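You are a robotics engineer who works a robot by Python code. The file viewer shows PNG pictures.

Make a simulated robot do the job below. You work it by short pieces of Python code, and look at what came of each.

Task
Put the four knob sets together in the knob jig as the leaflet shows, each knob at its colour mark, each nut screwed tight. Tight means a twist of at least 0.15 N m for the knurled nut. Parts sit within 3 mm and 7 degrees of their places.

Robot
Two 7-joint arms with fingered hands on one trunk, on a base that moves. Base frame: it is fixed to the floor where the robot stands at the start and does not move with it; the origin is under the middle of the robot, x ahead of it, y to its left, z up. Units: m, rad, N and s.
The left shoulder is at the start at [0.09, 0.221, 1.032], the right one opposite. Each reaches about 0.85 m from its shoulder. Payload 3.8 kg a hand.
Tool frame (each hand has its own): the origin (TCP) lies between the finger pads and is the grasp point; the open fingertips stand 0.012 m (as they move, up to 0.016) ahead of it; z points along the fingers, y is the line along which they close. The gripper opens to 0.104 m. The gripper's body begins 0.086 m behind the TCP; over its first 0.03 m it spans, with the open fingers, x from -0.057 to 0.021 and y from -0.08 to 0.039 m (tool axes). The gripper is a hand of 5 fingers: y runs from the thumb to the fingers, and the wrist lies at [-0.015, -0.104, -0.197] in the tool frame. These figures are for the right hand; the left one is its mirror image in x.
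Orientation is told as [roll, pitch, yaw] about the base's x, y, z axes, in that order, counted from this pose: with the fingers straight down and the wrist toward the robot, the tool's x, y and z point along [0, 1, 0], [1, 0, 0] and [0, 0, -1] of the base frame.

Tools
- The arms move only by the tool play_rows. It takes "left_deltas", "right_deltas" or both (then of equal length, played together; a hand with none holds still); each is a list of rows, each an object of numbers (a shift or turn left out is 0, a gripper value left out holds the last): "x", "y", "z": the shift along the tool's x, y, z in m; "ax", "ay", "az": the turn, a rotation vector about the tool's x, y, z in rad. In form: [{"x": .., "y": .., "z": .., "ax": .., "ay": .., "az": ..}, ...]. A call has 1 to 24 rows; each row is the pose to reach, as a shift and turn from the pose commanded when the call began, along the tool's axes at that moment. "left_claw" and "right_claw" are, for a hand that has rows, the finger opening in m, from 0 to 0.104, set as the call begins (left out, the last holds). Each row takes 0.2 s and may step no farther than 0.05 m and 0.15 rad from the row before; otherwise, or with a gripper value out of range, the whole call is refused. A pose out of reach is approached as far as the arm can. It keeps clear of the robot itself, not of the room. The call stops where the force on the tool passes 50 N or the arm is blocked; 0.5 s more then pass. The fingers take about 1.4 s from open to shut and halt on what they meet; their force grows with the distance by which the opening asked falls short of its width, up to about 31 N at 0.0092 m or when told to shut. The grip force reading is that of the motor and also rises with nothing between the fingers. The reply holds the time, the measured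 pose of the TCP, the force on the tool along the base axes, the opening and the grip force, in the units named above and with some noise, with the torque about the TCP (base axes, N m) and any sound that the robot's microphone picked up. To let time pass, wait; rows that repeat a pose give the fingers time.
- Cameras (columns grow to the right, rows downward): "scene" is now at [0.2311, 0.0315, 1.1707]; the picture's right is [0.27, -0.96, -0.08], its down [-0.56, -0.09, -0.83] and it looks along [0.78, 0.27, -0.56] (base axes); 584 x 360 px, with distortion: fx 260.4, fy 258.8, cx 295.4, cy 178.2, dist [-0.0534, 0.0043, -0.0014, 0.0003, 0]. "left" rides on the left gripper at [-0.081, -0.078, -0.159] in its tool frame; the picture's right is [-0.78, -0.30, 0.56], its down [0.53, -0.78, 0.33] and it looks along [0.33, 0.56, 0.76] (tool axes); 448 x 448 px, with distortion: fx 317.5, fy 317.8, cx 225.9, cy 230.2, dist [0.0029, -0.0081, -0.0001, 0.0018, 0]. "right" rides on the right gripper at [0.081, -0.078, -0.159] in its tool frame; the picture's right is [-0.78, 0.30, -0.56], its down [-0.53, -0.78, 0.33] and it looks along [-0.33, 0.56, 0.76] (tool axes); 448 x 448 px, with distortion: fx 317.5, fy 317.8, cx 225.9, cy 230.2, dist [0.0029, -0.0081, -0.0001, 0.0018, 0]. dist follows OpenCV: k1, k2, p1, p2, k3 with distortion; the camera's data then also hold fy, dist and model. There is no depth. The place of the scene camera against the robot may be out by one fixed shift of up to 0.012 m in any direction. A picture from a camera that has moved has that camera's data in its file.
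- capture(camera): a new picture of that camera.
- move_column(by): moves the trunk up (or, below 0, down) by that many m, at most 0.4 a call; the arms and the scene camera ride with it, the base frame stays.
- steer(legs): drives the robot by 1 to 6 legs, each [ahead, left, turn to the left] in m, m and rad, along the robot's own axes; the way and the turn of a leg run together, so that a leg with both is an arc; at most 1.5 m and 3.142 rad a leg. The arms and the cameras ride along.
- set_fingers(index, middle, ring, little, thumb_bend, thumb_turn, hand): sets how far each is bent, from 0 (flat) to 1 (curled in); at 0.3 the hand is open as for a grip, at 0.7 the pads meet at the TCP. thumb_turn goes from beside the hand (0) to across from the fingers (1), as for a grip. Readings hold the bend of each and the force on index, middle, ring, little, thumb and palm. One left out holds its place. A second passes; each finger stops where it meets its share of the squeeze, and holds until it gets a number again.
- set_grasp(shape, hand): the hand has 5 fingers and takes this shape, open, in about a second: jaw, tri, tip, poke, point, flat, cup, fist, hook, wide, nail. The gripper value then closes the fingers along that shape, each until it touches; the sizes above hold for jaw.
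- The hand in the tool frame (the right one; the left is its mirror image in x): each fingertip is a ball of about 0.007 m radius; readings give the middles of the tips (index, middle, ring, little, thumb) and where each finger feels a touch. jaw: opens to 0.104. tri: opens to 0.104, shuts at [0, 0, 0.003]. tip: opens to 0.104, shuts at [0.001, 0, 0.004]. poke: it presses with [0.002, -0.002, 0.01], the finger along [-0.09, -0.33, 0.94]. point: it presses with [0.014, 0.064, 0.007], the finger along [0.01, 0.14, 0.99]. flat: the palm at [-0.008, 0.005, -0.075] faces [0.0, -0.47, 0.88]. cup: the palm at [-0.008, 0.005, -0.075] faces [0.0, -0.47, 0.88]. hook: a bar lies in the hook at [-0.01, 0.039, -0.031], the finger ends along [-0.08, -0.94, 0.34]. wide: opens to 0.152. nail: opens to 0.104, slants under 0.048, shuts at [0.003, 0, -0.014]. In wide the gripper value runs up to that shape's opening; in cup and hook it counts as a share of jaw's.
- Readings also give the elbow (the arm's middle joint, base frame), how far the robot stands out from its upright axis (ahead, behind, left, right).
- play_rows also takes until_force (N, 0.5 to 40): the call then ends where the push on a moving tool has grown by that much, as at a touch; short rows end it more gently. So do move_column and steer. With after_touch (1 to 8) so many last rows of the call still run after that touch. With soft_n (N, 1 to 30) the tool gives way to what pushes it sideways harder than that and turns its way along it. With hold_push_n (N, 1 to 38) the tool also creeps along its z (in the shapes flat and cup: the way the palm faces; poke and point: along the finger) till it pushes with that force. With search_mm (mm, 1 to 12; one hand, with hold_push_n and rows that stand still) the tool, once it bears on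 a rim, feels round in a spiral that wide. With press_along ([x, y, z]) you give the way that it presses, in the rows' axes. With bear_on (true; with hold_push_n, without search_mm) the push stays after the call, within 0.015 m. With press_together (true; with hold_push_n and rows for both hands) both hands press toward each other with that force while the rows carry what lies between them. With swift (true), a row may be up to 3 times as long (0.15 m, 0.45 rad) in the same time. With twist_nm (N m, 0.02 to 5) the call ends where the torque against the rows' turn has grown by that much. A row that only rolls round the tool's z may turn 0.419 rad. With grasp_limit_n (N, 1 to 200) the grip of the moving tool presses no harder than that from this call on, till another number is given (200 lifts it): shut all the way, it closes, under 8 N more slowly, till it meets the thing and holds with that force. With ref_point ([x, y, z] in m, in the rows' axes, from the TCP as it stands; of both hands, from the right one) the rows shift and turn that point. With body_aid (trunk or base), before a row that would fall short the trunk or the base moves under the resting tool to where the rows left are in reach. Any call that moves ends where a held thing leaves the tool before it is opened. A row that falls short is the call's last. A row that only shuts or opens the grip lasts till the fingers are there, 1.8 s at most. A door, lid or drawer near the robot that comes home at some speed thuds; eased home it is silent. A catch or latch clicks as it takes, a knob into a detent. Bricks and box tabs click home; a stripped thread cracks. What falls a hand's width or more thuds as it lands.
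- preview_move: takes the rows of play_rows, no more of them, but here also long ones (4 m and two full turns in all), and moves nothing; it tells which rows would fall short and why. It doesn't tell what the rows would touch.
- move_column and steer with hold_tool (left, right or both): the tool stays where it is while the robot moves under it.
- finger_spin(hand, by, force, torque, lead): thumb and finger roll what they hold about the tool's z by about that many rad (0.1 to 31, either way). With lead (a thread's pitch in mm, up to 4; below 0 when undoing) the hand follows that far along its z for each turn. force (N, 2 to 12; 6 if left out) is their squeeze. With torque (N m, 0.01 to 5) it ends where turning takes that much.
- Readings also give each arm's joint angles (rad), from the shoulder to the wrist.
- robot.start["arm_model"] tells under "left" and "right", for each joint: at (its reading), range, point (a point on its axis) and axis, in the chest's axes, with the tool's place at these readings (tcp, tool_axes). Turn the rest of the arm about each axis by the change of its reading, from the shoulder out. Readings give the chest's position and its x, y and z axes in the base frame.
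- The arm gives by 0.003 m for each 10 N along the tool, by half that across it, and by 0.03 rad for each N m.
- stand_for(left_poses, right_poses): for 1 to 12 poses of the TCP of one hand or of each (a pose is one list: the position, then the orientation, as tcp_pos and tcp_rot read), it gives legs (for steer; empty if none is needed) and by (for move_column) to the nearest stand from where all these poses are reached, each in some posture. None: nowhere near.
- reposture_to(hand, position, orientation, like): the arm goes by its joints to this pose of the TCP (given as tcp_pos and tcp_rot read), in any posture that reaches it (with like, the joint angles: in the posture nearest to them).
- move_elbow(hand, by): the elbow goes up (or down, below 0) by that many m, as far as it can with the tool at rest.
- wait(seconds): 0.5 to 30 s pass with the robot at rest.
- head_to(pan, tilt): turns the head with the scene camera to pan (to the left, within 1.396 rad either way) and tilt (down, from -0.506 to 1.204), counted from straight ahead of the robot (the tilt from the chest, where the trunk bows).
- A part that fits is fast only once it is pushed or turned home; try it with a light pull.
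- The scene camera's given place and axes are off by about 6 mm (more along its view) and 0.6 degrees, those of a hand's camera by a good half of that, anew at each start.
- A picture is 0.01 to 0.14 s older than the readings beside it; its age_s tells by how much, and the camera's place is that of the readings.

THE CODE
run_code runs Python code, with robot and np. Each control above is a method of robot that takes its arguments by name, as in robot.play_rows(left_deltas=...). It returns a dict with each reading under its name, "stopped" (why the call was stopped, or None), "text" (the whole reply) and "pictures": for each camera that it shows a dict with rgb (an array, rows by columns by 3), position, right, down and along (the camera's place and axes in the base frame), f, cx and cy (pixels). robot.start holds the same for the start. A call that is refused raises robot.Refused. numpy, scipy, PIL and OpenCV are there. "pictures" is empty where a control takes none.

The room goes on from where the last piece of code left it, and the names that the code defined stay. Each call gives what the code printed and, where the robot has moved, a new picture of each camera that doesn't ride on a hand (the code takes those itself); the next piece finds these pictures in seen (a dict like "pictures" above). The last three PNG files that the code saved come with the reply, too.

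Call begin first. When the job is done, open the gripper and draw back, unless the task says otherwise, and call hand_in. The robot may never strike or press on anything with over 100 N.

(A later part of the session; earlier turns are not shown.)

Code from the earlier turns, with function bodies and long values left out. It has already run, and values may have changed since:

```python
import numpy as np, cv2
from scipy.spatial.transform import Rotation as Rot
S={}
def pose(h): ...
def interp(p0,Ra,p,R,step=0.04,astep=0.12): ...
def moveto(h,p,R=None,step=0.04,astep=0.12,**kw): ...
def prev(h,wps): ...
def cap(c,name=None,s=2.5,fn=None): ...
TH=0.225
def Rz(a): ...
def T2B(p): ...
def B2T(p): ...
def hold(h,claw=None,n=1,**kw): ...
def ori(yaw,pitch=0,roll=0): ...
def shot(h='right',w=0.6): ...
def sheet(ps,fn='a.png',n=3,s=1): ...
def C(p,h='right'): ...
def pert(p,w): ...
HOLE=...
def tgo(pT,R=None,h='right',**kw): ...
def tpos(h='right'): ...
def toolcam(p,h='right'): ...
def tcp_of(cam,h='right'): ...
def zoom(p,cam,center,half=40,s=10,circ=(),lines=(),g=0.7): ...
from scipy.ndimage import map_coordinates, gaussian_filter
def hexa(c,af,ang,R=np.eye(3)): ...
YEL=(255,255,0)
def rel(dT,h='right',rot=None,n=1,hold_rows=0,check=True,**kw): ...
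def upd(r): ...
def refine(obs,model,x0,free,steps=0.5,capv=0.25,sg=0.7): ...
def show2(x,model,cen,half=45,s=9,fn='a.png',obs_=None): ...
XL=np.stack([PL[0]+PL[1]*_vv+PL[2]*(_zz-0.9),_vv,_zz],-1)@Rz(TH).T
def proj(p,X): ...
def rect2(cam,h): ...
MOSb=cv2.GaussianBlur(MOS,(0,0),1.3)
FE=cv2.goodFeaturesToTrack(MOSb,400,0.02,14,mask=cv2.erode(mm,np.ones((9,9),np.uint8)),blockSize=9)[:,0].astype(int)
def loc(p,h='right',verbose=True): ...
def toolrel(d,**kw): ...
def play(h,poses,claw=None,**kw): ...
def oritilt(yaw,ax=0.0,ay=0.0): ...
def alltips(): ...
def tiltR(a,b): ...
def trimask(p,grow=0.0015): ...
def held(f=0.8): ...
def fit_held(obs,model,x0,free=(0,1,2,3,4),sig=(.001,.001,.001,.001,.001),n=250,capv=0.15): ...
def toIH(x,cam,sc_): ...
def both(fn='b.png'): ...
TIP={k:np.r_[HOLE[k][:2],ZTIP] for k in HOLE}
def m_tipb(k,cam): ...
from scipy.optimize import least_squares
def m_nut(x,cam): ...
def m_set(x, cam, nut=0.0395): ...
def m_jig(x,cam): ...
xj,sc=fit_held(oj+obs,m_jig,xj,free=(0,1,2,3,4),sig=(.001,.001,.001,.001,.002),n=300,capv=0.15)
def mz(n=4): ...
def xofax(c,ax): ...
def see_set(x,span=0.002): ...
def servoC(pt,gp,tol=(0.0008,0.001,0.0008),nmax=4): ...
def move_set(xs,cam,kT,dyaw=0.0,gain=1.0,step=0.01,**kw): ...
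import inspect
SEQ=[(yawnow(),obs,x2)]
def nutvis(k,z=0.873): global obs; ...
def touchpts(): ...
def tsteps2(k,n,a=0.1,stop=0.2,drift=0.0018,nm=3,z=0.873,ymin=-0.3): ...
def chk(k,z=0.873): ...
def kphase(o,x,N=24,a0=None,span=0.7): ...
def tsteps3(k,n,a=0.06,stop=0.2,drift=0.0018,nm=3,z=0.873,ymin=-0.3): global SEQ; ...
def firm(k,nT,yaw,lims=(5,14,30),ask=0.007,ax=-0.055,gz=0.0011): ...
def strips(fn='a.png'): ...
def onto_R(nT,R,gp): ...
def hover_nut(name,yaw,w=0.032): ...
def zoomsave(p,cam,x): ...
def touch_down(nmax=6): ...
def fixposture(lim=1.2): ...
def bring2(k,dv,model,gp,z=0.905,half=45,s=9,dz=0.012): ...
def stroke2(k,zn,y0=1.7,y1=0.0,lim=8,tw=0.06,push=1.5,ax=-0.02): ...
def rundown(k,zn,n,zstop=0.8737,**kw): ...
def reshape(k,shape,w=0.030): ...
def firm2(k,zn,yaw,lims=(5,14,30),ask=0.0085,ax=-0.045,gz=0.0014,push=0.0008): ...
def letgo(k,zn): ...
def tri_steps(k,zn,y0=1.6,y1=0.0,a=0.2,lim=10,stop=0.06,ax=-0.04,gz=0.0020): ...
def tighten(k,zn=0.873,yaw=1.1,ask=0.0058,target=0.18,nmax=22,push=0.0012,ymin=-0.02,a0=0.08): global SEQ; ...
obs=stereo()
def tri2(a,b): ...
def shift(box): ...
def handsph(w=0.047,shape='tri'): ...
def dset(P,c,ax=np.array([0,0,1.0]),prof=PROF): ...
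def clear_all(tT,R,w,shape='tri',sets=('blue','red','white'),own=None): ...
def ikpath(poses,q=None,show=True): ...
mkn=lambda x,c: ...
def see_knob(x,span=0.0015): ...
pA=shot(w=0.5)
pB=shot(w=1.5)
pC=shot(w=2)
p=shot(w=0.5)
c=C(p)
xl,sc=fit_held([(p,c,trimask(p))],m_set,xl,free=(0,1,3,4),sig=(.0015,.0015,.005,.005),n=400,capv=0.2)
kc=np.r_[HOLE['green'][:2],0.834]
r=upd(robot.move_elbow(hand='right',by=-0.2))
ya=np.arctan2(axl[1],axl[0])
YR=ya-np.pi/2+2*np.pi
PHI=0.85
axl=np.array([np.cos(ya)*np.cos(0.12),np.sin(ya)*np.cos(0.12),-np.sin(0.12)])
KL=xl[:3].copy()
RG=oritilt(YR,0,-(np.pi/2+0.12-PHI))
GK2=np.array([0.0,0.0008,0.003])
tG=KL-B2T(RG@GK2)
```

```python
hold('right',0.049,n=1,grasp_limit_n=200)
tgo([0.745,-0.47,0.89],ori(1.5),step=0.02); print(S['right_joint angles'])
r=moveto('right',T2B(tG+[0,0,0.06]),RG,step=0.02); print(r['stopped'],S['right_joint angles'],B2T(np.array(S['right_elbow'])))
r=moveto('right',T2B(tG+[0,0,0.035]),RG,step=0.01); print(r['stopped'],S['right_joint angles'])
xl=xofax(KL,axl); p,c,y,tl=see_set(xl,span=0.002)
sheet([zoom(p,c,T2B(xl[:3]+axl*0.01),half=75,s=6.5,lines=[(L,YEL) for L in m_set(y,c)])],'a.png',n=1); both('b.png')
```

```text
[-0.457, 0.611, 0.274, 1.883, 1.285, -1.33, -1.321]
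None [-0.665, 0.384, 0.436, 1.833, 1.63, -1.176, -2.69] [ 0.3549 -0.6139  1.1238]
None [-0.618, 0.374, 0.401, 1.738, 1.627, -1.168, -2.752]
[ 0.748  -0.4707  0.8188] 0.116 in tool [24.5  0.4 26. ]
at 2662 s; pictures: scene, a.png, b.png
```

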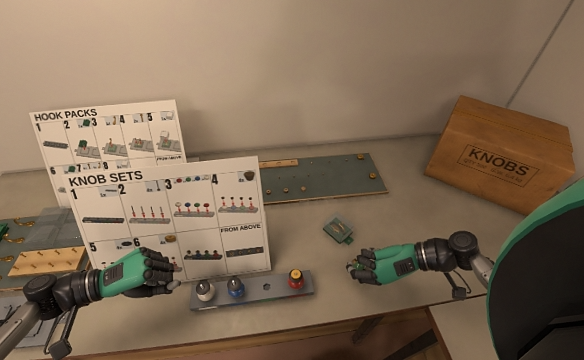

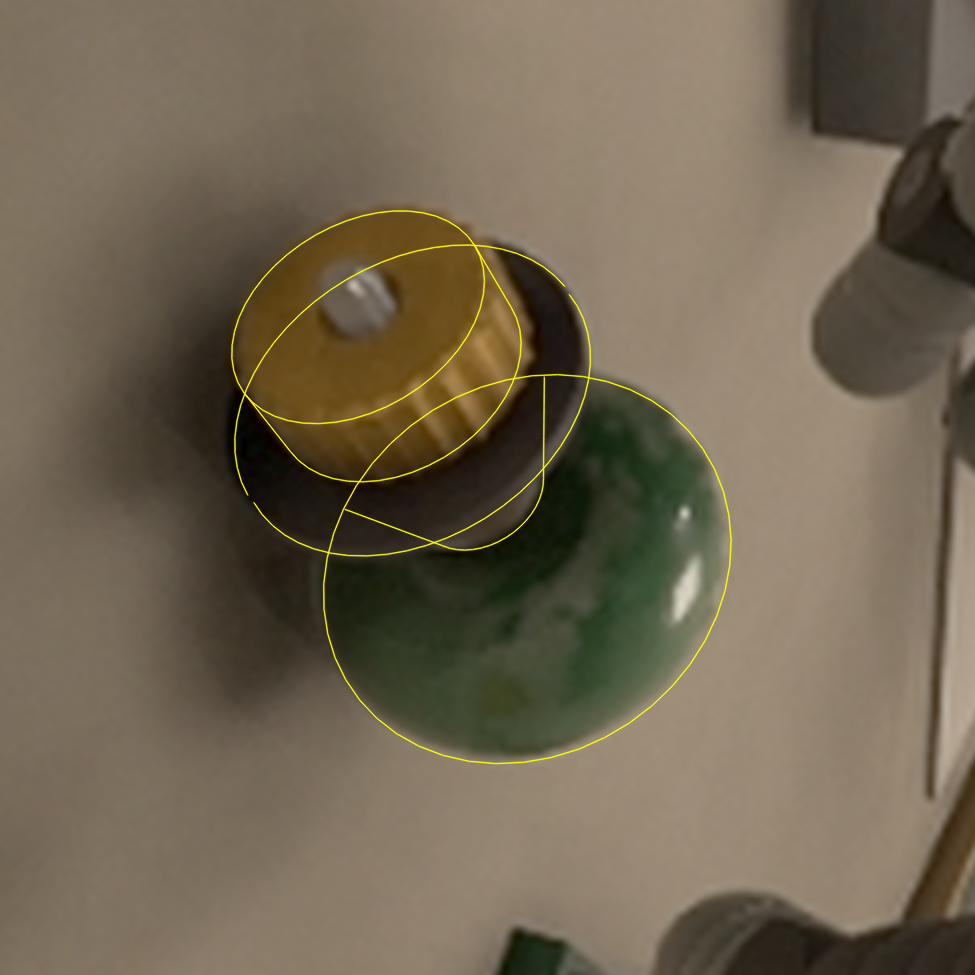

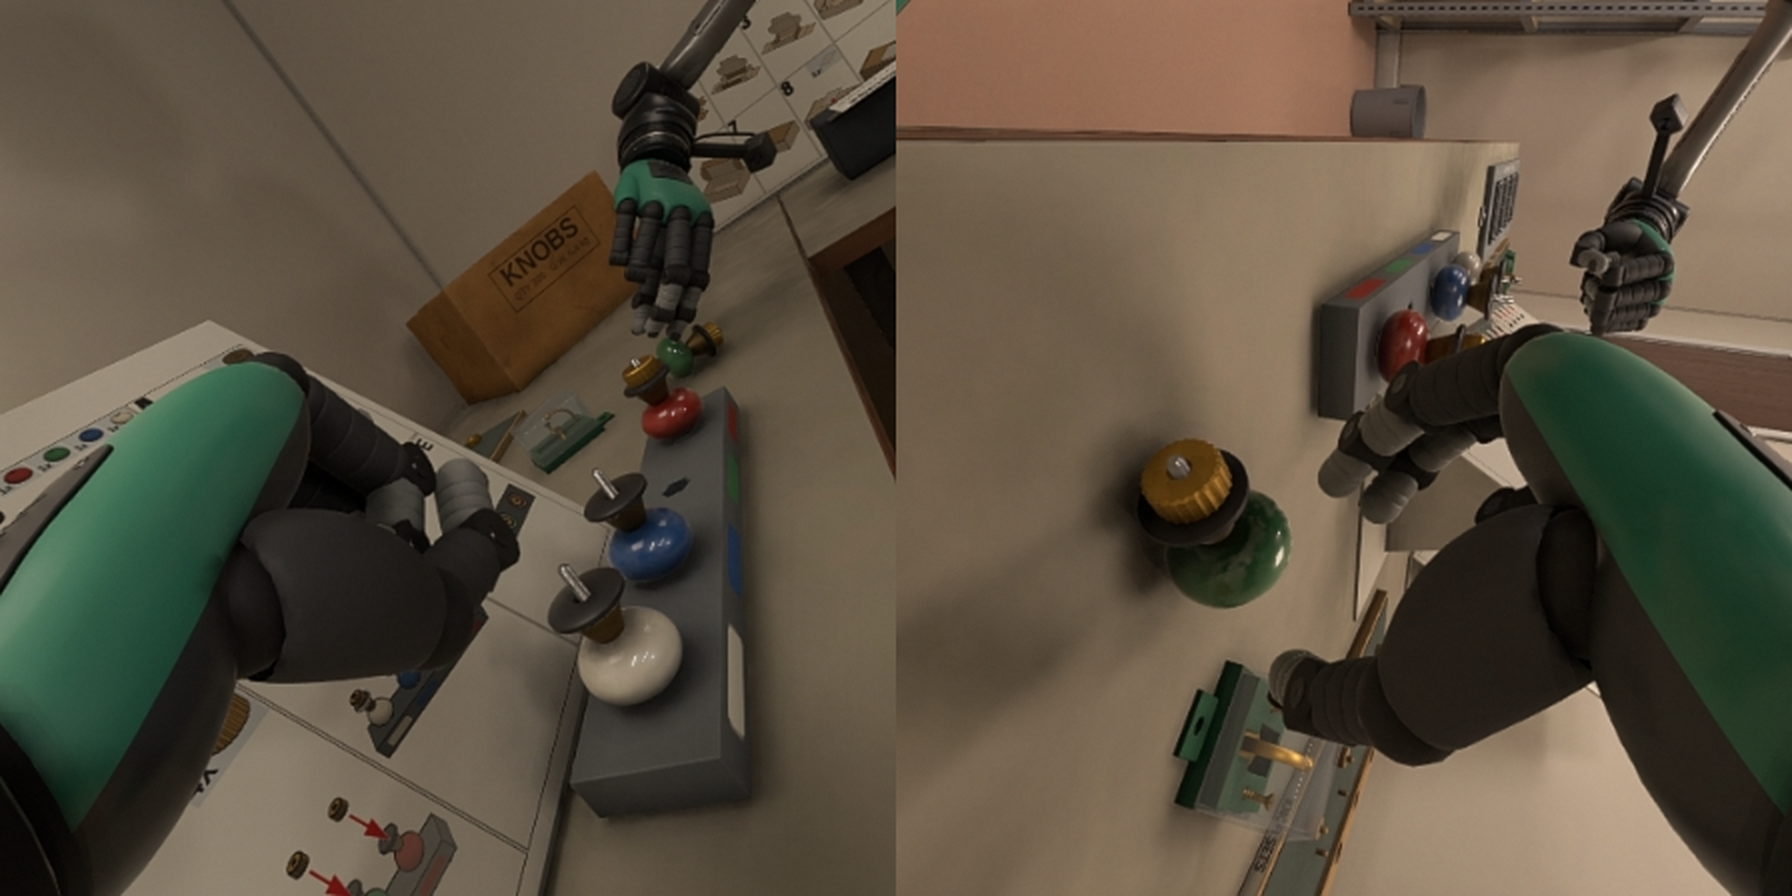

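```python
KL=np.array([0.7468,-0.4706,0.8188]); GK2=np.array([0.0,0.0008,0.0015])
p,c=servoC(T2B(KL),GK2+RG.T@np.array([0,0,-0.012])); alltips()
p,c=servoC(T2B(KL),GK2); alltips(); p,c,y,tl=see_set(xofax(KL,axl),span=0.001)
sheet([zoom(p,c,T2B(KL+axl*0.01),half=75,s=6.5,lines=[(L,YEL) for L in m_set(xofax(KL,axl),c)])],'b.png',n=1)
hold('right',0.022,n=3,grasp_limit_n=5); alltips(); print(S['right_finger forces'],S['right_width'])
hold('right',None,n=1,grasp_limit_n=9); alltips(); print(S['right_finger forces'],S['right_width'],mz(2))
held(); r=rel([0,0,0.006],n=4); alltips(); print(S['right_finger forces'],S['right_width'],mz(3))
def inhand_set(IH,sig=(.0007,.0007,.0007,.003,.003),n=200,left=False,show=True):
    global obs
    p=shot(w=0.5); obs=[(p,C(p),trimask(p))]
    if left: pl=cap('left',s=0); obs.append((pl,C(pl,'left'),None))
    x,sc=fit_held(obs,m_set,xofax(B2T(tcp_of(obs[0][1])[0]+tcp_of(obs[0][1])[1]@IH[0]),B2T(tcp_of(obs[0][1])[1]@IH[1])),sig=sig,n=n,capv=0.2); IH=toIH(x,obs[0][1],12)
    print('set',np.round(x[:3],4),'axis',np.round(B2T(tiltR(x[3]*12,x[4]*12)[:,2]),3),round(sc,3),'in tool',np.round(IH[0]*1000,1),np.round(IH[1],3))
    if show: show2(x,m_set,T2B(x[:3])+tiltR(x[3]*12,x[4]*12)[:,2]*0.012,half=75,s=6)
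    return x,IH
x,IHg=inhand_set((GK2,np.array([0.751,0,-0.66])))
```

```text
servo residual mm [-0.5 -0.8  0.2] 2
   no touch tips [0.0086, 0.0311, 0.0038] [-0.0088, 0.0307, 0.0034] [0.0005, -0.0322, 0.0027]
servo residual mm [-0.4  0.6  0. ] 2
   no touch tips [0.0086, 0.0311, 0.0038] [-0.0088, 0.0307, 0.0034] [0.0005, -0.0322, 0.0027]
[ 0.7479 -0.4701  0.8188] 0.087 in tool [-1.1  1.4  2.4]
   right_touch: [[0.0081, 0.0189, 0.0028], [-0.0055, 0.0179, 0.0018], -, -, [0.0007, -0.0182, 0.0033]] tips [0.0094, 0.0227, 0.0041] [-0.0092, 0.0225, 0.0029] [-0.0001, -0.0236, 0.0029]
[2.9, 1.3, 0.0, 0.0, 4.1, 0.1] 0.0329
   right_touch: [[0.0083, 0.0189, 0.0031], [-0.0052, 0.0185, 0.0019], -, -, [0.0006, -0.0176, 0.0019]] tips [0.0094, 0.0227, 0.0041] [-0.0089, 0.0221, 0.0028] [-0.0001, -0.0236, 0.0029]
[4.8, 2.7, 0.0, 0.0, 7.6, 0.1] 0.0316 (array([-0.02,  0.02,  0.  ]), array([-0.2,  0.4, -0.1]))
   right_touch: [[0.0078, 0.019, 0.0028], [-0.0046, 0.0175, 0.003], -, -, [-0.0002, -0.018, 0.0024]] tips [0.0094, 0.0227, 0.0041] [-0.0089, 0.0221, 0.0028] [-0.0001, -0.0236, 0.0029]
[5.0, 2.5, 0.1, 0.0, 7.4, 0.1] 0.0319 (array([-0.007, -0.023,  0.01 ]), array([ 0.1, -0.1, -1.2]))
set [ 0.7462 -0.4733  0.8242] axis [-0.868 -0.459 -0.188] 0.082 in tool [ 0.7 -0.   0.6] [ 0.795 -0.018 -0.607]
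at 2676 s; pictures: scene, b.png, a.png
```

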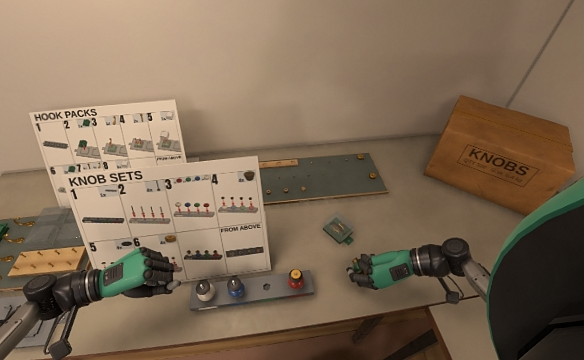

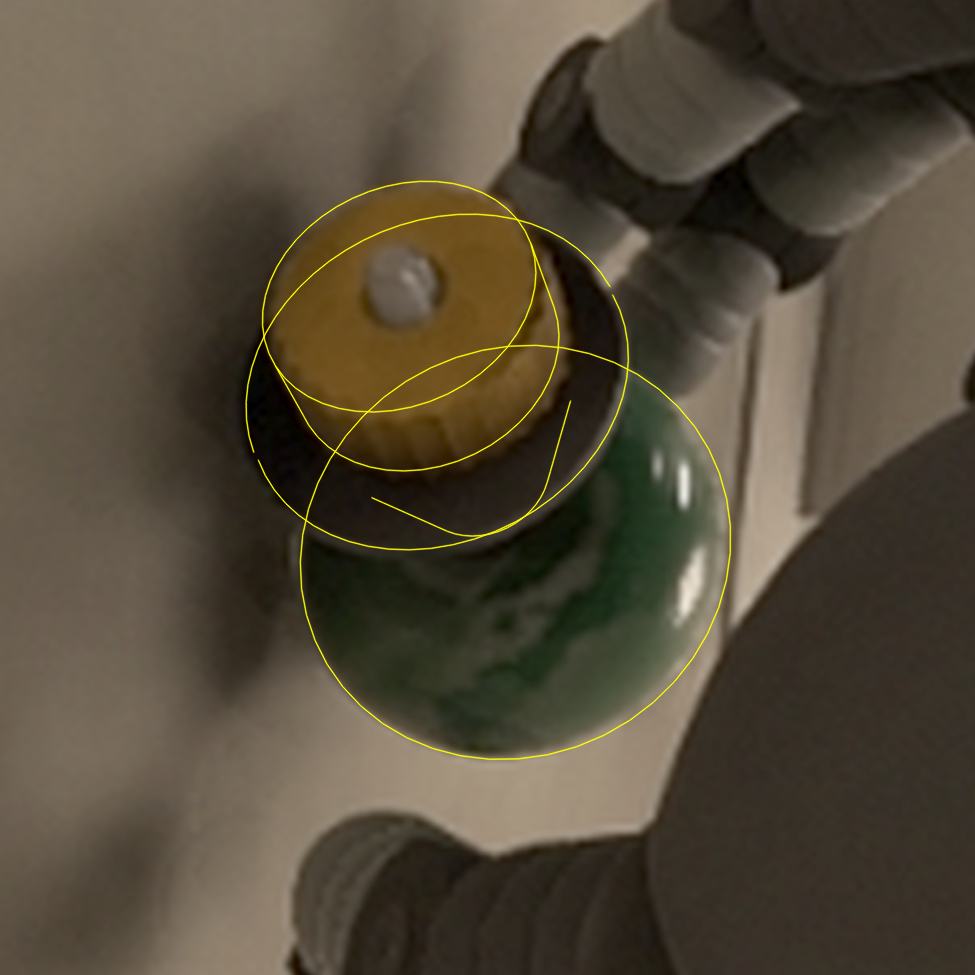

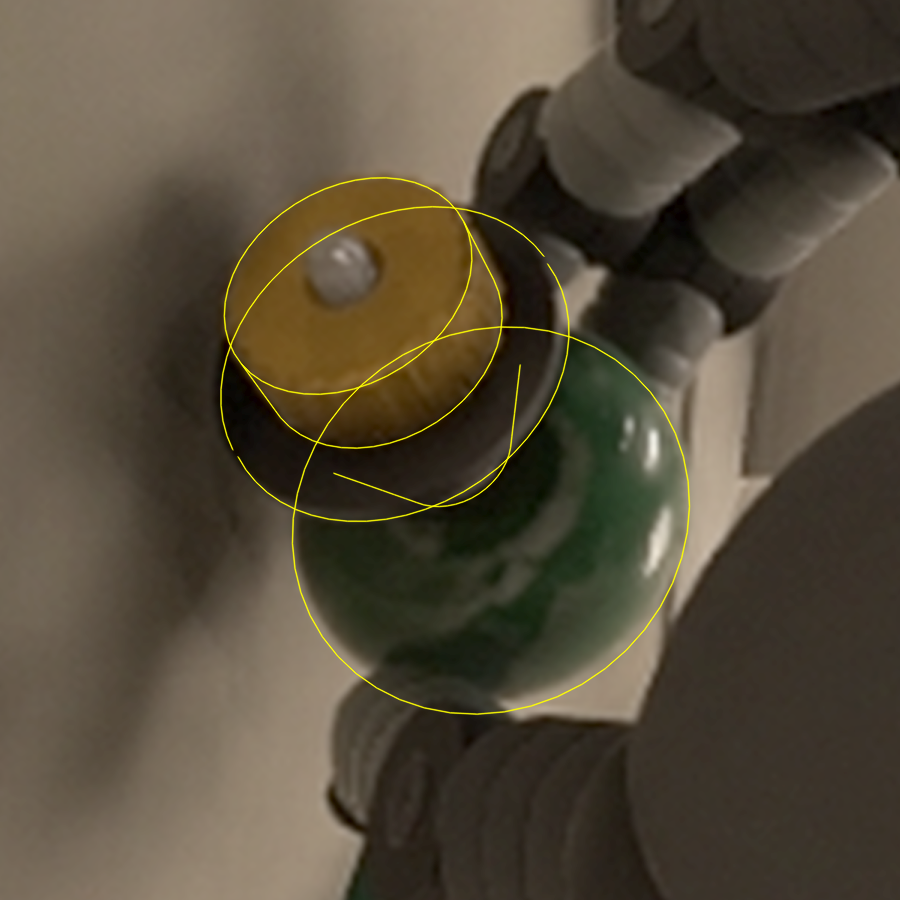

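```python
phi=np.arctan2(IHg[1][0],-IHg[1][2]); ST=np.array([0.735,-0.44]); RU=oritilt(0.1,0,phi)
print(phi,clear_all(np.r_[ST,0.8195]-B2T(RU@IHg[0]),RU,0.047,sets=('red',)))
rel([0,0,0.025],n=4); held()
way=[([0.745,-0.47,0.862],oritilt(1.6,0,-0.3)),([0.74,-0.46,0.865],oritilt(0.9,0,0.2)),([0.735,-0.45,0.86],oritilt(0.4,0,0.65)),([*ST,0.845],RU)]
print(prev('right',[(T2B(a),b) for a,b in way]))
for a,b in way:
    p0,Ra=pose('right'); r=play('right',interp(p0,Ra,T2B(a),b,step=0.01,astep=0.07)); print(r['stopped'],S['right_joint angles'],S['right_finger forces']); held()
x,IHg=inhand_set(IHg,left=True); alltips()
```

```text
0.9186798581154821 {'red': 102.6, 'leaf': 168.9, 'jig': 77.3, 'table': 1.4}
every row is in reach
right fingertips at the last pose, as now bent (base frame): [[0.833, -0.25, 0.85], [0.835, -0.261, 0.836], [0.83, -0.33, 0.864], [0.833, -0.341, 0.858], [0.791, -0.27, 0.843]]
None [-0.583, 0.468, 0.316, 1.925, 1.225, -1.129, -1.702] [4.6, 2.9, 0.0, 0.0, 7.2, 0.0]
None [-0.492, 0.363, 0.365, 1.897, 1.098, -1.215, -0.859] [5.5, 2.8, 0.0, 0.0, 7.9, 0.1]
None [-0.482, 0.216, 0.485, 1.751, 1.292, -1.182, -0.564] [5.4, 3.1, 0.0, 0.0, 7.5, 0.0]
None [-0.557, 0.202, 0.443, 1.634, 1.613, -0.96, -0.532] [5.6, 3.4, 0.0, 0.0, 7.9, 0.0]
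set [ 0.7337 -0.4398  0.8443] axis [-0.048 -0.038  0.998] 0.101 in tool [-0.5  0.6  2.5] [ 0.774 -0.056 -0.631]
   right_touch: [[0.007, 0.0181, 0.0027], [-0.0061, 0.0165, 0.002], -, -, [-0.0012, -0.0189, 0.0016]] tips [0.0081, 0.0217, 0.0033] [-0.0084, 0.0209, 0.0026] [-0.0008, -0.0244, 0.0024]
at 2687 s; pictures: scene, a.png
```

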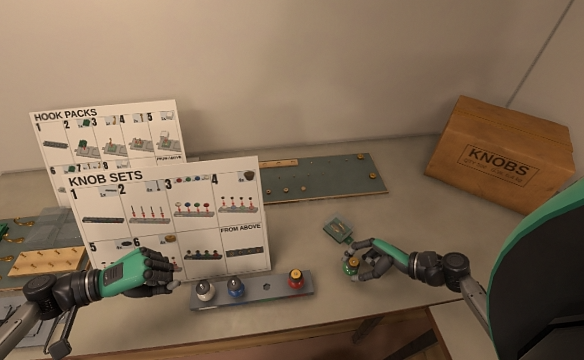

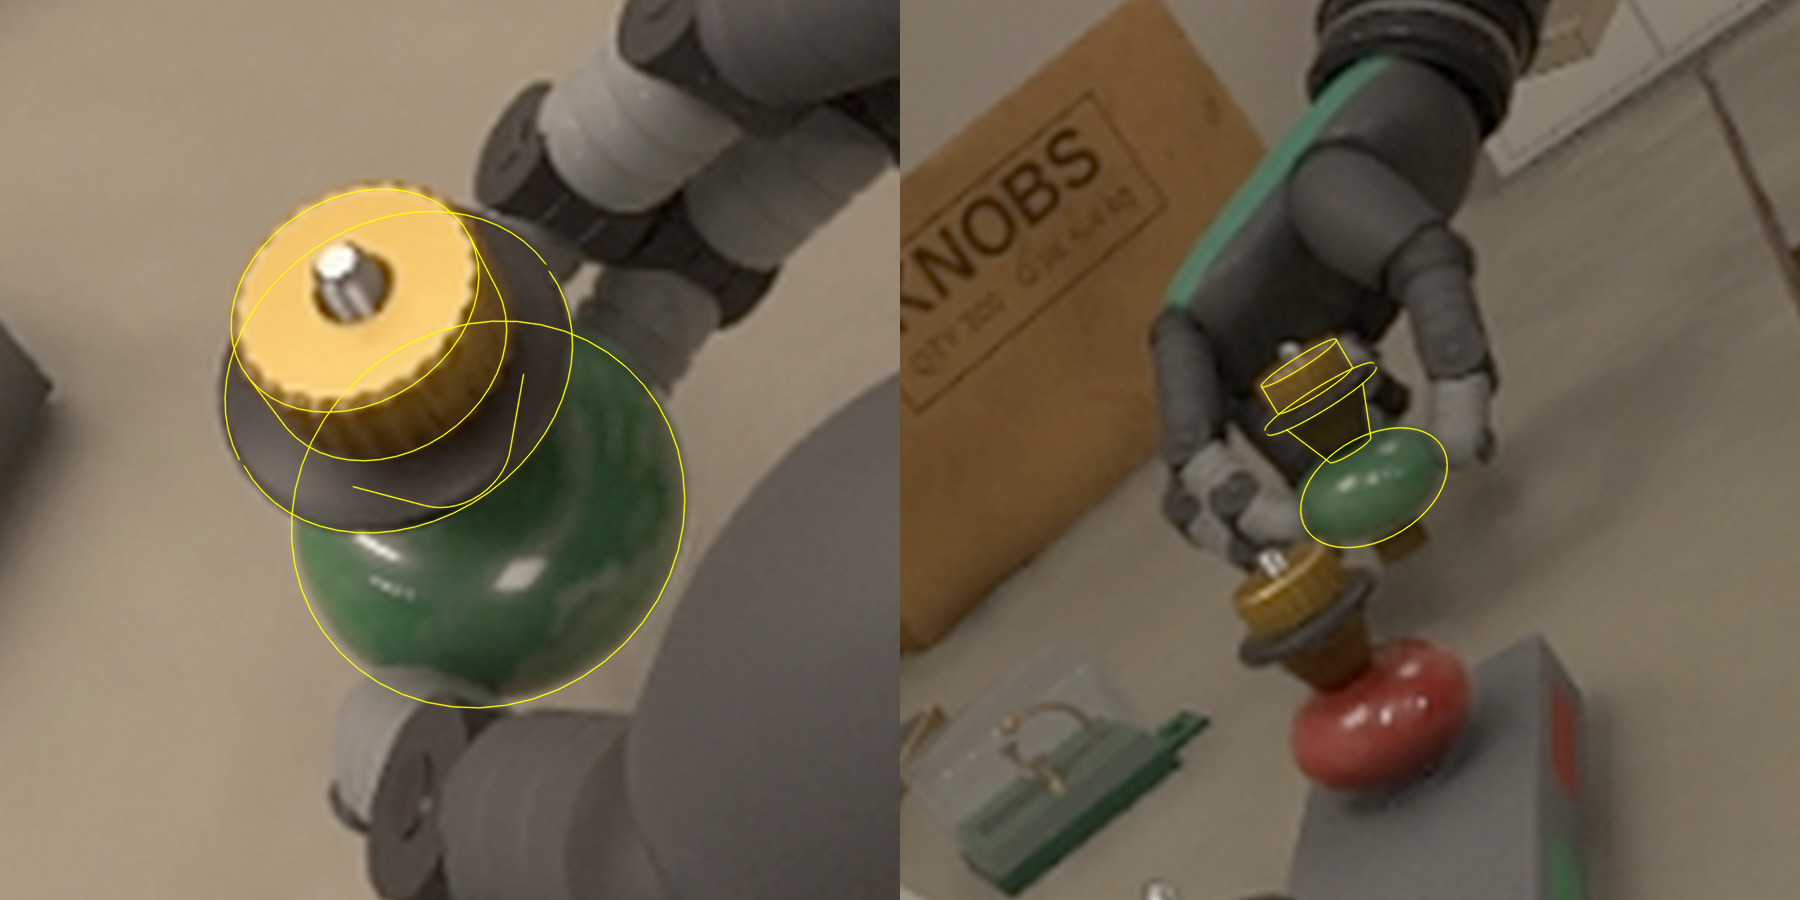

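```python
r=move_set(x,obs[0][1],[*ST,0.829],gain=0.9); held(); x,IHg=inhand_set(IHg,left=True,show=False)
print(clear_all(np.r_[ST,0.820]-B2T(pose('right')[1]@IHg[0]),pose('right')[1],0.047,sets=('red',)))
r=move_set(x,obs[0][1],[*ST,0.8235],gain=0.7,step=0.002,until_force=2); print(r['stopped'])
for i in range(10):
    F=mz(2)[1][2]; print(round(tpos()[2],4),F,S['right_finger forces'])
    if F>-0.3: break
    rel([0,0,-0.0007],n=2)
alltips(); x,IHg=inhand_set(IHg,left=True)
```

```text
set [ 0.7357 -0.4391  0.8301] axis [-0.018 -0.007  1.   ] 0.092 in tool [0.3 1.  1.8] [ 0.771 -0.065 -0.634]
{'red': 103.1, 'leaf': 169.8, 'jig': 77.9, 'table': 1.6}
None
0.8243 -1.3 [5.8, 3.1, 0.1, 0.0, 7.8, 0.0]
0.8234 -1.2 [5.8, 3.0, 0.0, 0.1, 7.8, 0.0]
0.8234 -1.2 [5.9, 3.1, 0.1, 0.1, 7.8, 0.0]
0.8223 -1.5 [5.8, 3.1, 0.0, 0.0, 7.9, 0.0]
0.8217 -1.6 [5.1, 2.0, 0.0, 0.0, 7.3, 0.0]
0.8213 -1.4 [5.0, 2.3, 0.1, 0.0, 7.3, 0.1]
0.8208 -0.5 [5.0, 2.2, 0.0, 0.2, 7.5, 0.0]
0.8205 0.2 [5.8, 3.5, 0.1, 0.0, 7.7, 0.0]
   right_touch: [[0.0075, 0.018, 0.0034], [-0.0055, 0.0169, 0.0022], -, -, [-0.0003, -0.0192, 0.003]] tips [0.0087, 0.0229, 0.0044] [-0.0092, 0.0211, 0.0027] [0.0004, -0.0244, 0.0027]
set [ 0.7365 -0.441   0.8195] axis [-0.003  0.02   1.   ] 0.095 in tool [0.  0.9 1. ] [ 0.786 -0.064 -0.615]
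at 2702 s; pictures: scene, a.png
```

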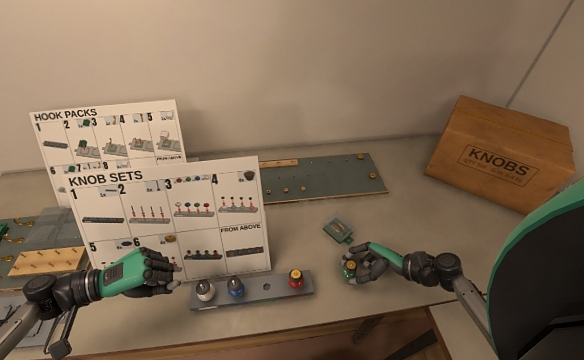

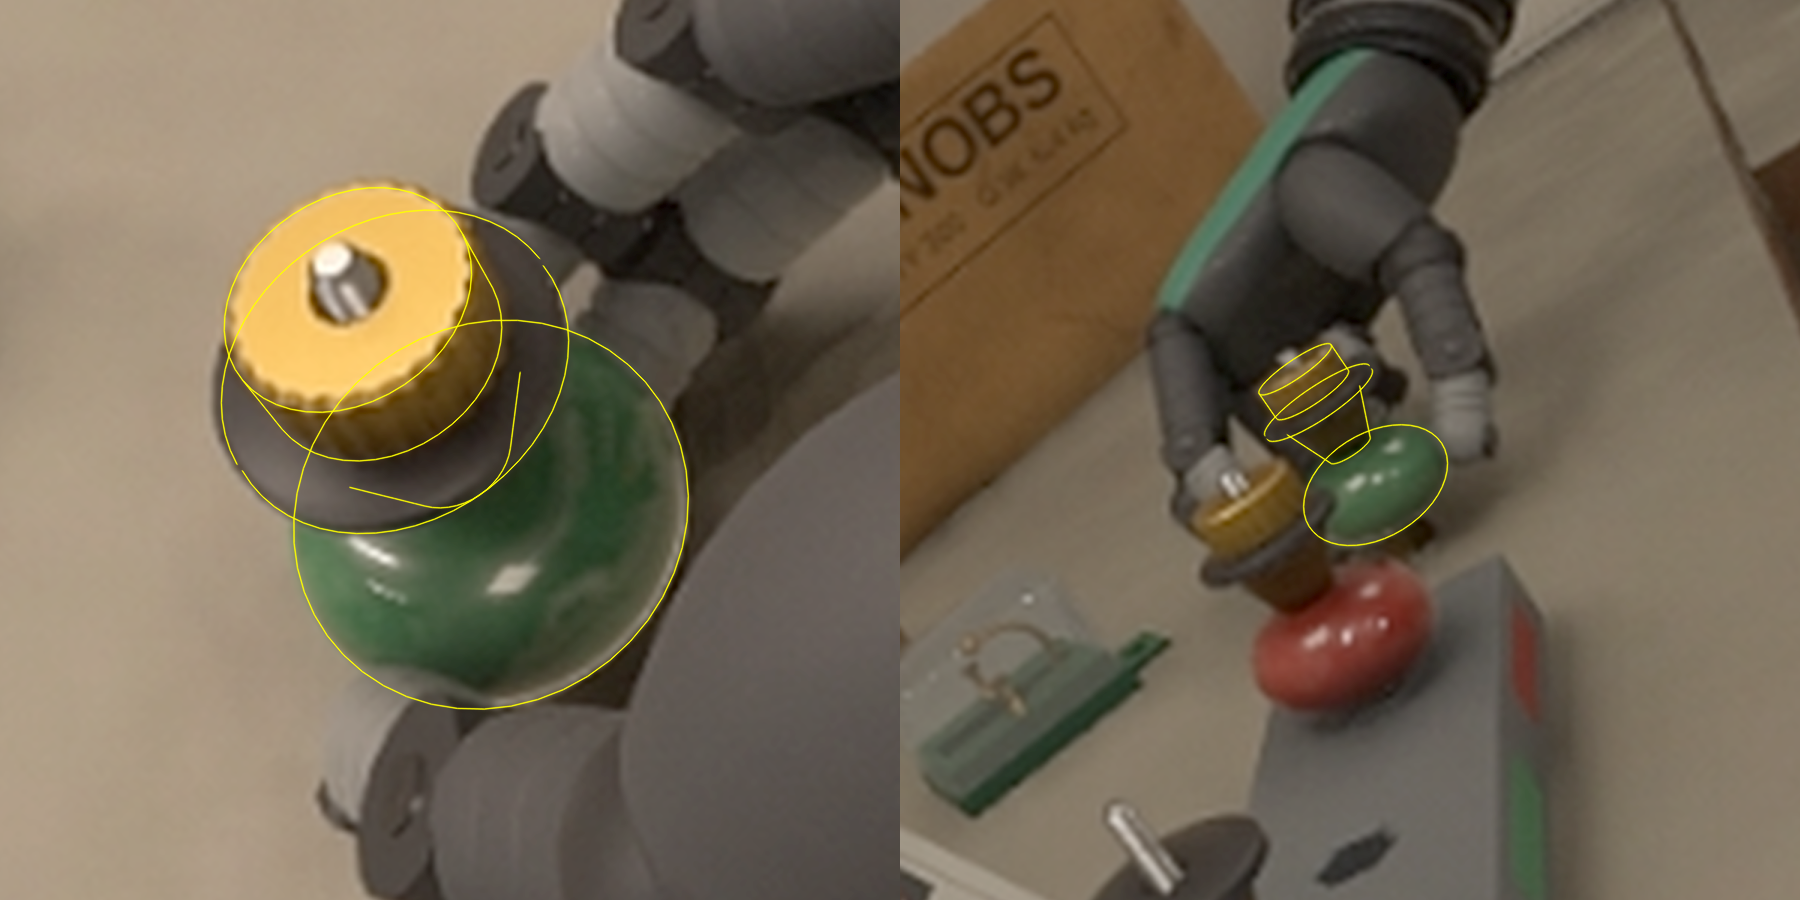

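```python
hold('right',None,n=2,grasp_limit_n=3); print(mz(2),S['right_finger forces']); alltips()
hold('right',0.039,n=2,grasp_limit_n=200); upd(robot.wait(seconds=1)); alltips(); print(S['right_finger forces'],mz(2))
x,IH2=inhand_set(IHg,left=True,show=False,sig=(.001,.001,.001,.006,.006))
axv=B2T(tiltR(x[3]*12,x[4]*12)[:,2])
if np.hypot(*axv[:2])<0.06:
    hold('right',0.049,n=2); upd(robot.wait(seconds=1)); alltips()
x,IH2=inhand_set(IH2,left=True,sig=(.001,.001,.001,.006,.006))
```

```text
(array([0.01 , 0.005, 0.015]), array([0.2, 0.1, 0. ])) [2.8, 1.1, 0.0, 0.0, 3.1, 0.0]
   right_touch: [[0.0082, 0.0182, 0.0028], [-0.0056, 0.0169, 0.0026], -, -, [-0.0002, -0.0194, 0.0014]] tips [0.0087, 0.0229, 0.0044] [-0.0076, 0.0216, 0.0039] [-0.0001, -0.0256, 0.0029]
   no touch tips [0.0092, 0.0256, 0.0034] [-0.0082, 0.0261, 0.0043] [-0.0003, -0.0279, 0.0025]
[0.1, 0.0, 0.0, 0.0, 0.0, 0.0] (array([ 0.   ,  0.005, -0.015]), array([ 0.1,  0. , -0.2]))
set [ 0.7361 -0.4407  0.8193] axis [-0.014  0.018  1.   ] 0.104 in tool [0.3 0.7 1.2] [ 0.786 -0.074 -0.614]
   no touch tips [0.0096, 0.0309, 0.0047] [-0.0093, 0.0311, 0.0048] [-0.0011, -0.032, 0.0035]
set [ 0.7363 -0.4408  0.8193] axis [-0.02   0.024  0.999] 0.108 in tool [0.3 0.9 1.2] [ 0.789 -0.08  -0.609]
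at 2711 s; pictures: scene, a.png
```

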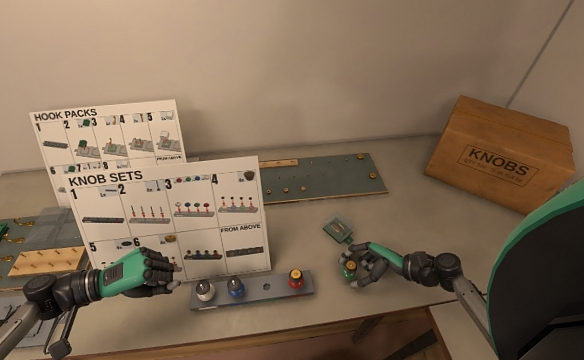

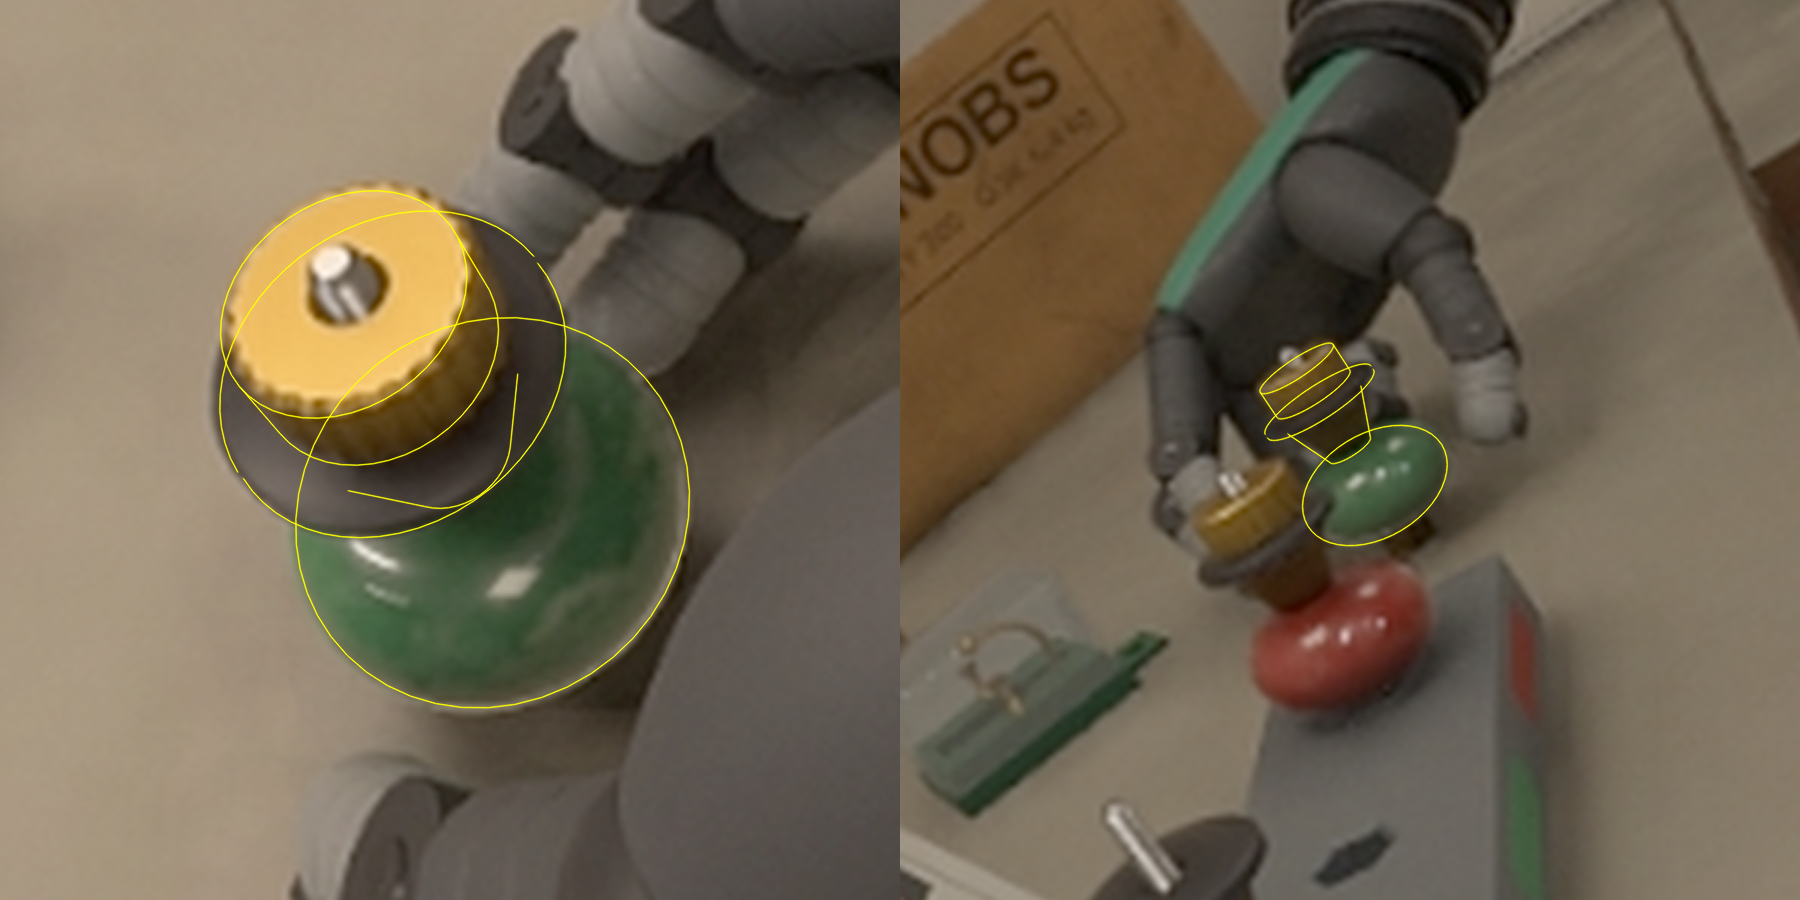

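```python
KS=np.array([0.7363,-0.4408,0.8193]); t,R=pose('right')
def own_clear(tT,R,w,c,shape='tri'):
    H=handsph(w,shape); P=np.array(tT)+H[:,:3]@(Rz(-TH)@R).T; return round(float((dset(P,c)-H[:,3]).min())*1000,1)
print([own_clear(B2T(t-R[:,2]*d),R,0.049,KS) for d in (0,0.005,0.01,0.02,0.03,0.05)])
r=toolrel([0,0,-0.035],n=10,until_force=2.5); print(r['stopped']); alltips()
rel([0,-0.01,0.06],n=6); tgo([0.735,-0.45,0.93],ori(0.6),step=0.02); print(S['right_joint angles'])
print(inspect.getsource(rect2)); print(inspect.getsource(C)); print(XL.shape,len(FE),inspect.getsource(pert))
both('b.png')
```

```text
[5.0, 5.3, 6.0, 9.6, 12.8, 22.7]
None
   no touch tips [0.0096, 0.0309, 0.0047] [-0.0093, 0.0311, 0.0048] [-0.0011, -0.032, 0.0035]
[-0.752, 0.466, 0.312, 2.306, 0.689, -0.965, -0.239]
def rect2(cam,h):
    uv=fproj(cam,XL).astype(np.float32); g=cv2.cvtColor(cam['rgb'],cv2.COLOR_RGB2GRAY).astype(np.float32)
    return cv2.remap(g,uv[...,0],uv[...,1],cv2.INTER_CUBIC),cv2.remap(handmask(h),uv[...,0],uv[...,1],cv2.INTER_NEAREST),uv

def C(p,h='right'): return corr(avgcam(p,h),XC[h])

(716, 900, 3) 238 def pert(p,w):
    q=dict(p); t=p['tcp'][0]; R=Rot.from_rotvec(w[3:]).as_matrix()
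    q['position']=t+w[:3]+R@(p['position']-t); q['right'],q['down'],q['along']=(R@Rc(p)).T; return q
at 2718 s; pictures: scene, b.png
```

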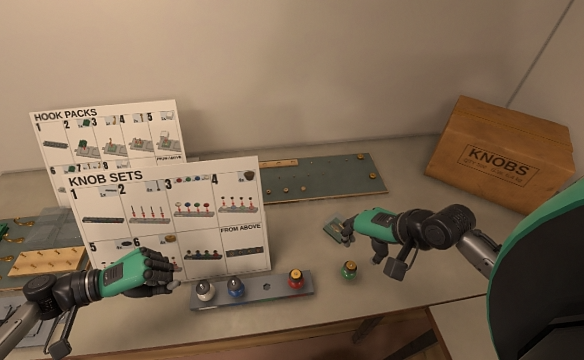

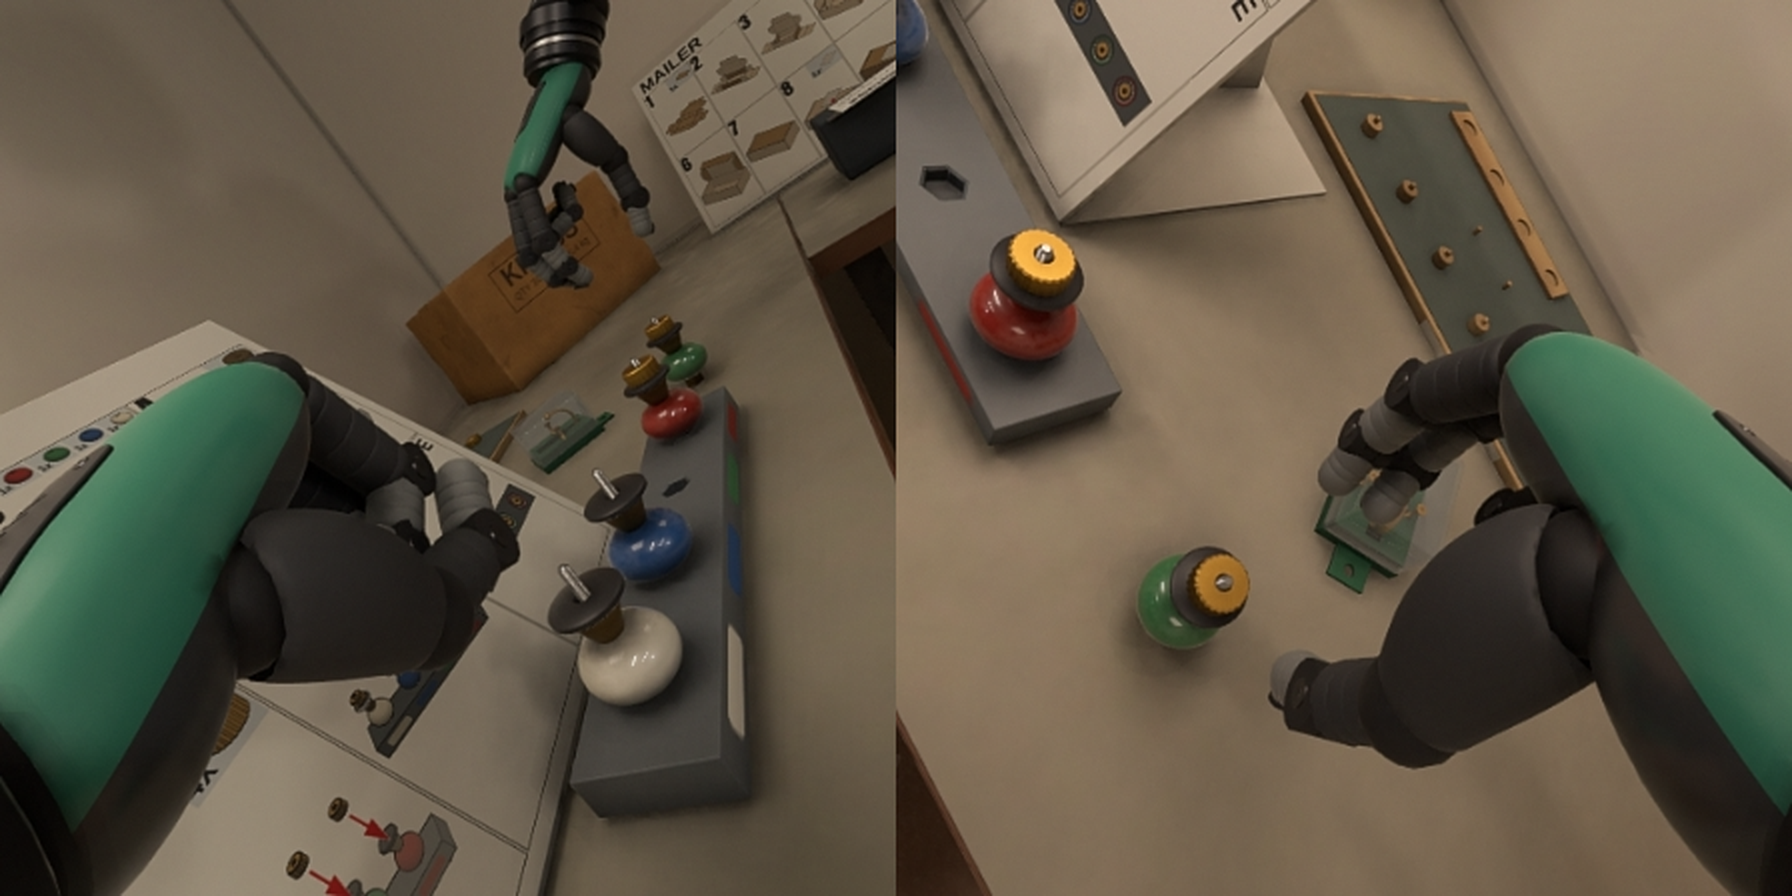

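```python
def corrs(cam,h,sr=12,W=16):
    g,m,uv=rect2(cam,h); g=cv2.GaussianBlur(g,(0,0),1.0); X=[];U=[]
    for x,y in FE:
        if y<W+sr or x<W+sr or y+W+sr>=g.shape[0] or x+W+sr>=g.shape[1] or m[y-W:y+W+1,x-W:x+W+1].min()==0: continue
        s=cv2.matchTemplate(g[y-W-sr:y+W+sr+1,x-W-sr:x+W+sr+1],MOSb[y-W:y+W+1,x-W:x+W+1],cv2.TM_CCOEFF_NORMED); _,mx,_,(px,py)=cv2.minMaxLoc(s)
        if mx<0.85 or px in(0,2*sr) or py in(0,2*sr): continue
        dx=(s[py,px-1]-s[py,px+1])/(2*(s[py,px-1]-2*mx+s[py,px+1])); dy=(s[py-1,px]-s[py+1,px])/(2*(s[py-1,px]-2*mx+s[py+1,px]))
        xx,yy=x+px+dx-sr,y+py+dy-sr
        X.append(XL[y,x]); U.append([map_coordinates(uv[...,k],[[yy],[xx]],order=1)[0] for k in(0,1)])
    return np.array(X),np.array(U)
hold('right',0.032,n=1); VW=[]
for v,z,yw in ((-0.30,0.93,0.9),(-0.28,0.92,0.5),(-0.255,0.92,1.2),(-0.235,0.91,0.9),(-0.235,0.91,0.4),(-0.235,0.905,1.3),(-0.21,0.92,0.8),(-0.19,0.925,1.1),(-0.19,0.925,0.5),(-0.22,0.94,0.7),(-0.25,0.93,0.2),(-0.26,0.915,0.8)):
    tgo([0.722,v,z],ori(yw),step=0.02); p=shot(w=0.5); c=C(p); VW.append((p,c,'right',*corrs(c,'right')))
pl=cap('left',s=0); pre=SEQ[-2][1][1][1]; cl=dict(pre); cl['rgb']=pl['rgb']; VW.append((pl,cl,'left',*corrs(cl,'left')))
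print([len(v[3]) for v in VW],S['right_joint angles'])
PV=T2B([0.80,-0.2,0.85])
def movel(X,a): return (X-PV)@Rz(a[2]).T+PV+T2B([a[0],a[1],0])
def resid_l(w):
    o=[]
    for i,(p,c,h,X,U) in enumerate(VW):
        wi=w[3+6*i:9+6*i]; sg=np.array([.0006]*3+[.0012]*3)*(1 if h=='right' else 0.3)
        o+=[np.tanh((proj(pert(c,wi),movel(X,w[:3]))-U).ravel()/1.5)*1.5/0.4,wi/sg]
    return np.concatenate(o)
f=least_squares(resid_l,np.r_[0.002,0,0.003,np.zeros(6*len(VW))],x_scale=0.001); AL=f.x[:3]; print(AL,np.round(f.x[3:].reshape(-1,6)*1000,1))
print([round(float(np.median(abs(proj(pert(c,f.x[3+6*i:9+6*i]),movel(X,AL))-U))),2) for i,(p,c,h,X,U) in enumerate(VW)])
```

```text
[86, 65, 100, 84, 58, 83, 71, 70, 68, 85, 63, 72, 10] [-0.267, 0.562, -0.422, 2.218, 0.262, -1.061, 0.173]
[ 0.0039 -0.0002  0.0103] [[ 0.5 -0.3 -0.2 -0.7 -0.4 -0.8]
 [ 0.2 -0.6  0.  -0.3 -0.4 -0.1]
 [-1.2 -0.2 -0.2  0.6  0.1  0.4]
 [ 0.2 -0.2 -0.1  1.   0.5 -0.4]
 [ 0.5  0.9  0.5  0.3 -0.4 -0.1]
 [ 0.1  0.5  0.5  0.2 -0.7  0.2]
 [ 0.  -0.2  0.5  0.3 -0.1 -0.4]
 [ 0.2  0.6 -0.1  0.  -0.2 -0.3]
 [-0.  -0.7 -0.2 -0.2  0.1  0.1]
 [-0.9  0.5 -0.2  0.2 -0.   0.5]
 [-0.1  0.1  0.3 -0.7 -0.3  0.8]
 [-0.1 -0.8  0.3  0.2 -0.3  0.4]
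 [ 0.1  0.   0.   0.  -0.   0. ]]
[0.03, 0.03, 0.04, 0.03, 0.03, 0.04, 0.04, 0.04, 0.04, 0.04, 0.05, 0.04, 0.06]
at 2742 s; pictures: scene
```

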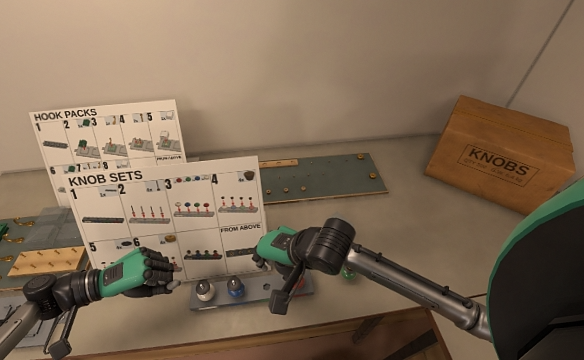

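```python
XL_old=XL.copy(); XL=movel(XL.reshape(-1,3),AL).reshape(XL.shape)
for v in VW: v[0].pop('loc',None)
OB=[(p,loc(p,h,verbose=False),trimask(p,0.001) if h=='right' else None) for p,c,h,X,U in VW]
y,sc=refine(OB,m_jig,xj,[0,1,2],capv=0.15); print('jig',np.round((y-xj)*1000,2),sc)
mpk=lambda x,c:[hexa(T2B(x[:3]),x[4],TH+x[3]/0.008)]
y2,sc=refine([o for o in OB[:-1]],mpk,np.r_[HOLE['green'][:2],0.821,0,0.015],[0,1,3,4],capv=0.15); print('pocket',y2,(y2[:2]-HOLE['green'][:2])*1000,y2[3]/0.008,sc)
y3,sc=refine([OB[i] for i in (0,1,2,11,12)],m_nut,np.r_[HOLE['red'][:2],0.873,0,0],[0,1,2],capv=0.2); print('red nut',y3[:3],(y3[:2]-HOLE['red'][:2])*1000,sc)
sheet([zoom(p,c,T2B(HOLE['green']),half=30,s=10,lines=[(L,YEL) for L in mpk(y2,c)]) for p,c,m in (OB[1],OB[3],OB[6])]+[zoom(p,c,T2B(TIP[k]),half=30,s=10,lines=[(L,YEL) for L in m_tipb(k,c)]) for (p,c,m),k in ((OB[7],'blue'),(OB[12],'blue'),(OB[12],'white'))],'a.png',n=3)
print(HOLE,TIP)
```

```text
jig [ 0.35  0.12 -0.7   0.    0.  ] 0.07316717834647903
pocket [ 0.7263 -0.2355  0.821   0.0001  0.0156] [-0.7271 -0.2122] 0.014365689344273264 0.13316618400011732
red nut [ 0.7272 -0.3053  0.8731] [-0.0099  0.1105] 0.10453009833680857
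{'white': array([ 0.7267, -0.0953,  0.821 ]), 'blue': array([ 0.7268, -0.1653,  0.821 ]), 'green': array([ 0.7271, -0.2353,  0.8209]), 'red': array([ 0.7272, -0.3054,  0.821 ])} {'white': array([ 0.7267, -0.0953,  0.877 ]), 'blue': array([ 0.7268, -0.1653,  0.877 ]), 'green': array([ 0.7271, -0.2353,  0.877 ]), 'red': array([ 0.7272, -0.3054,  0.877 ])}
at 2742 s; pictures: a.png
```

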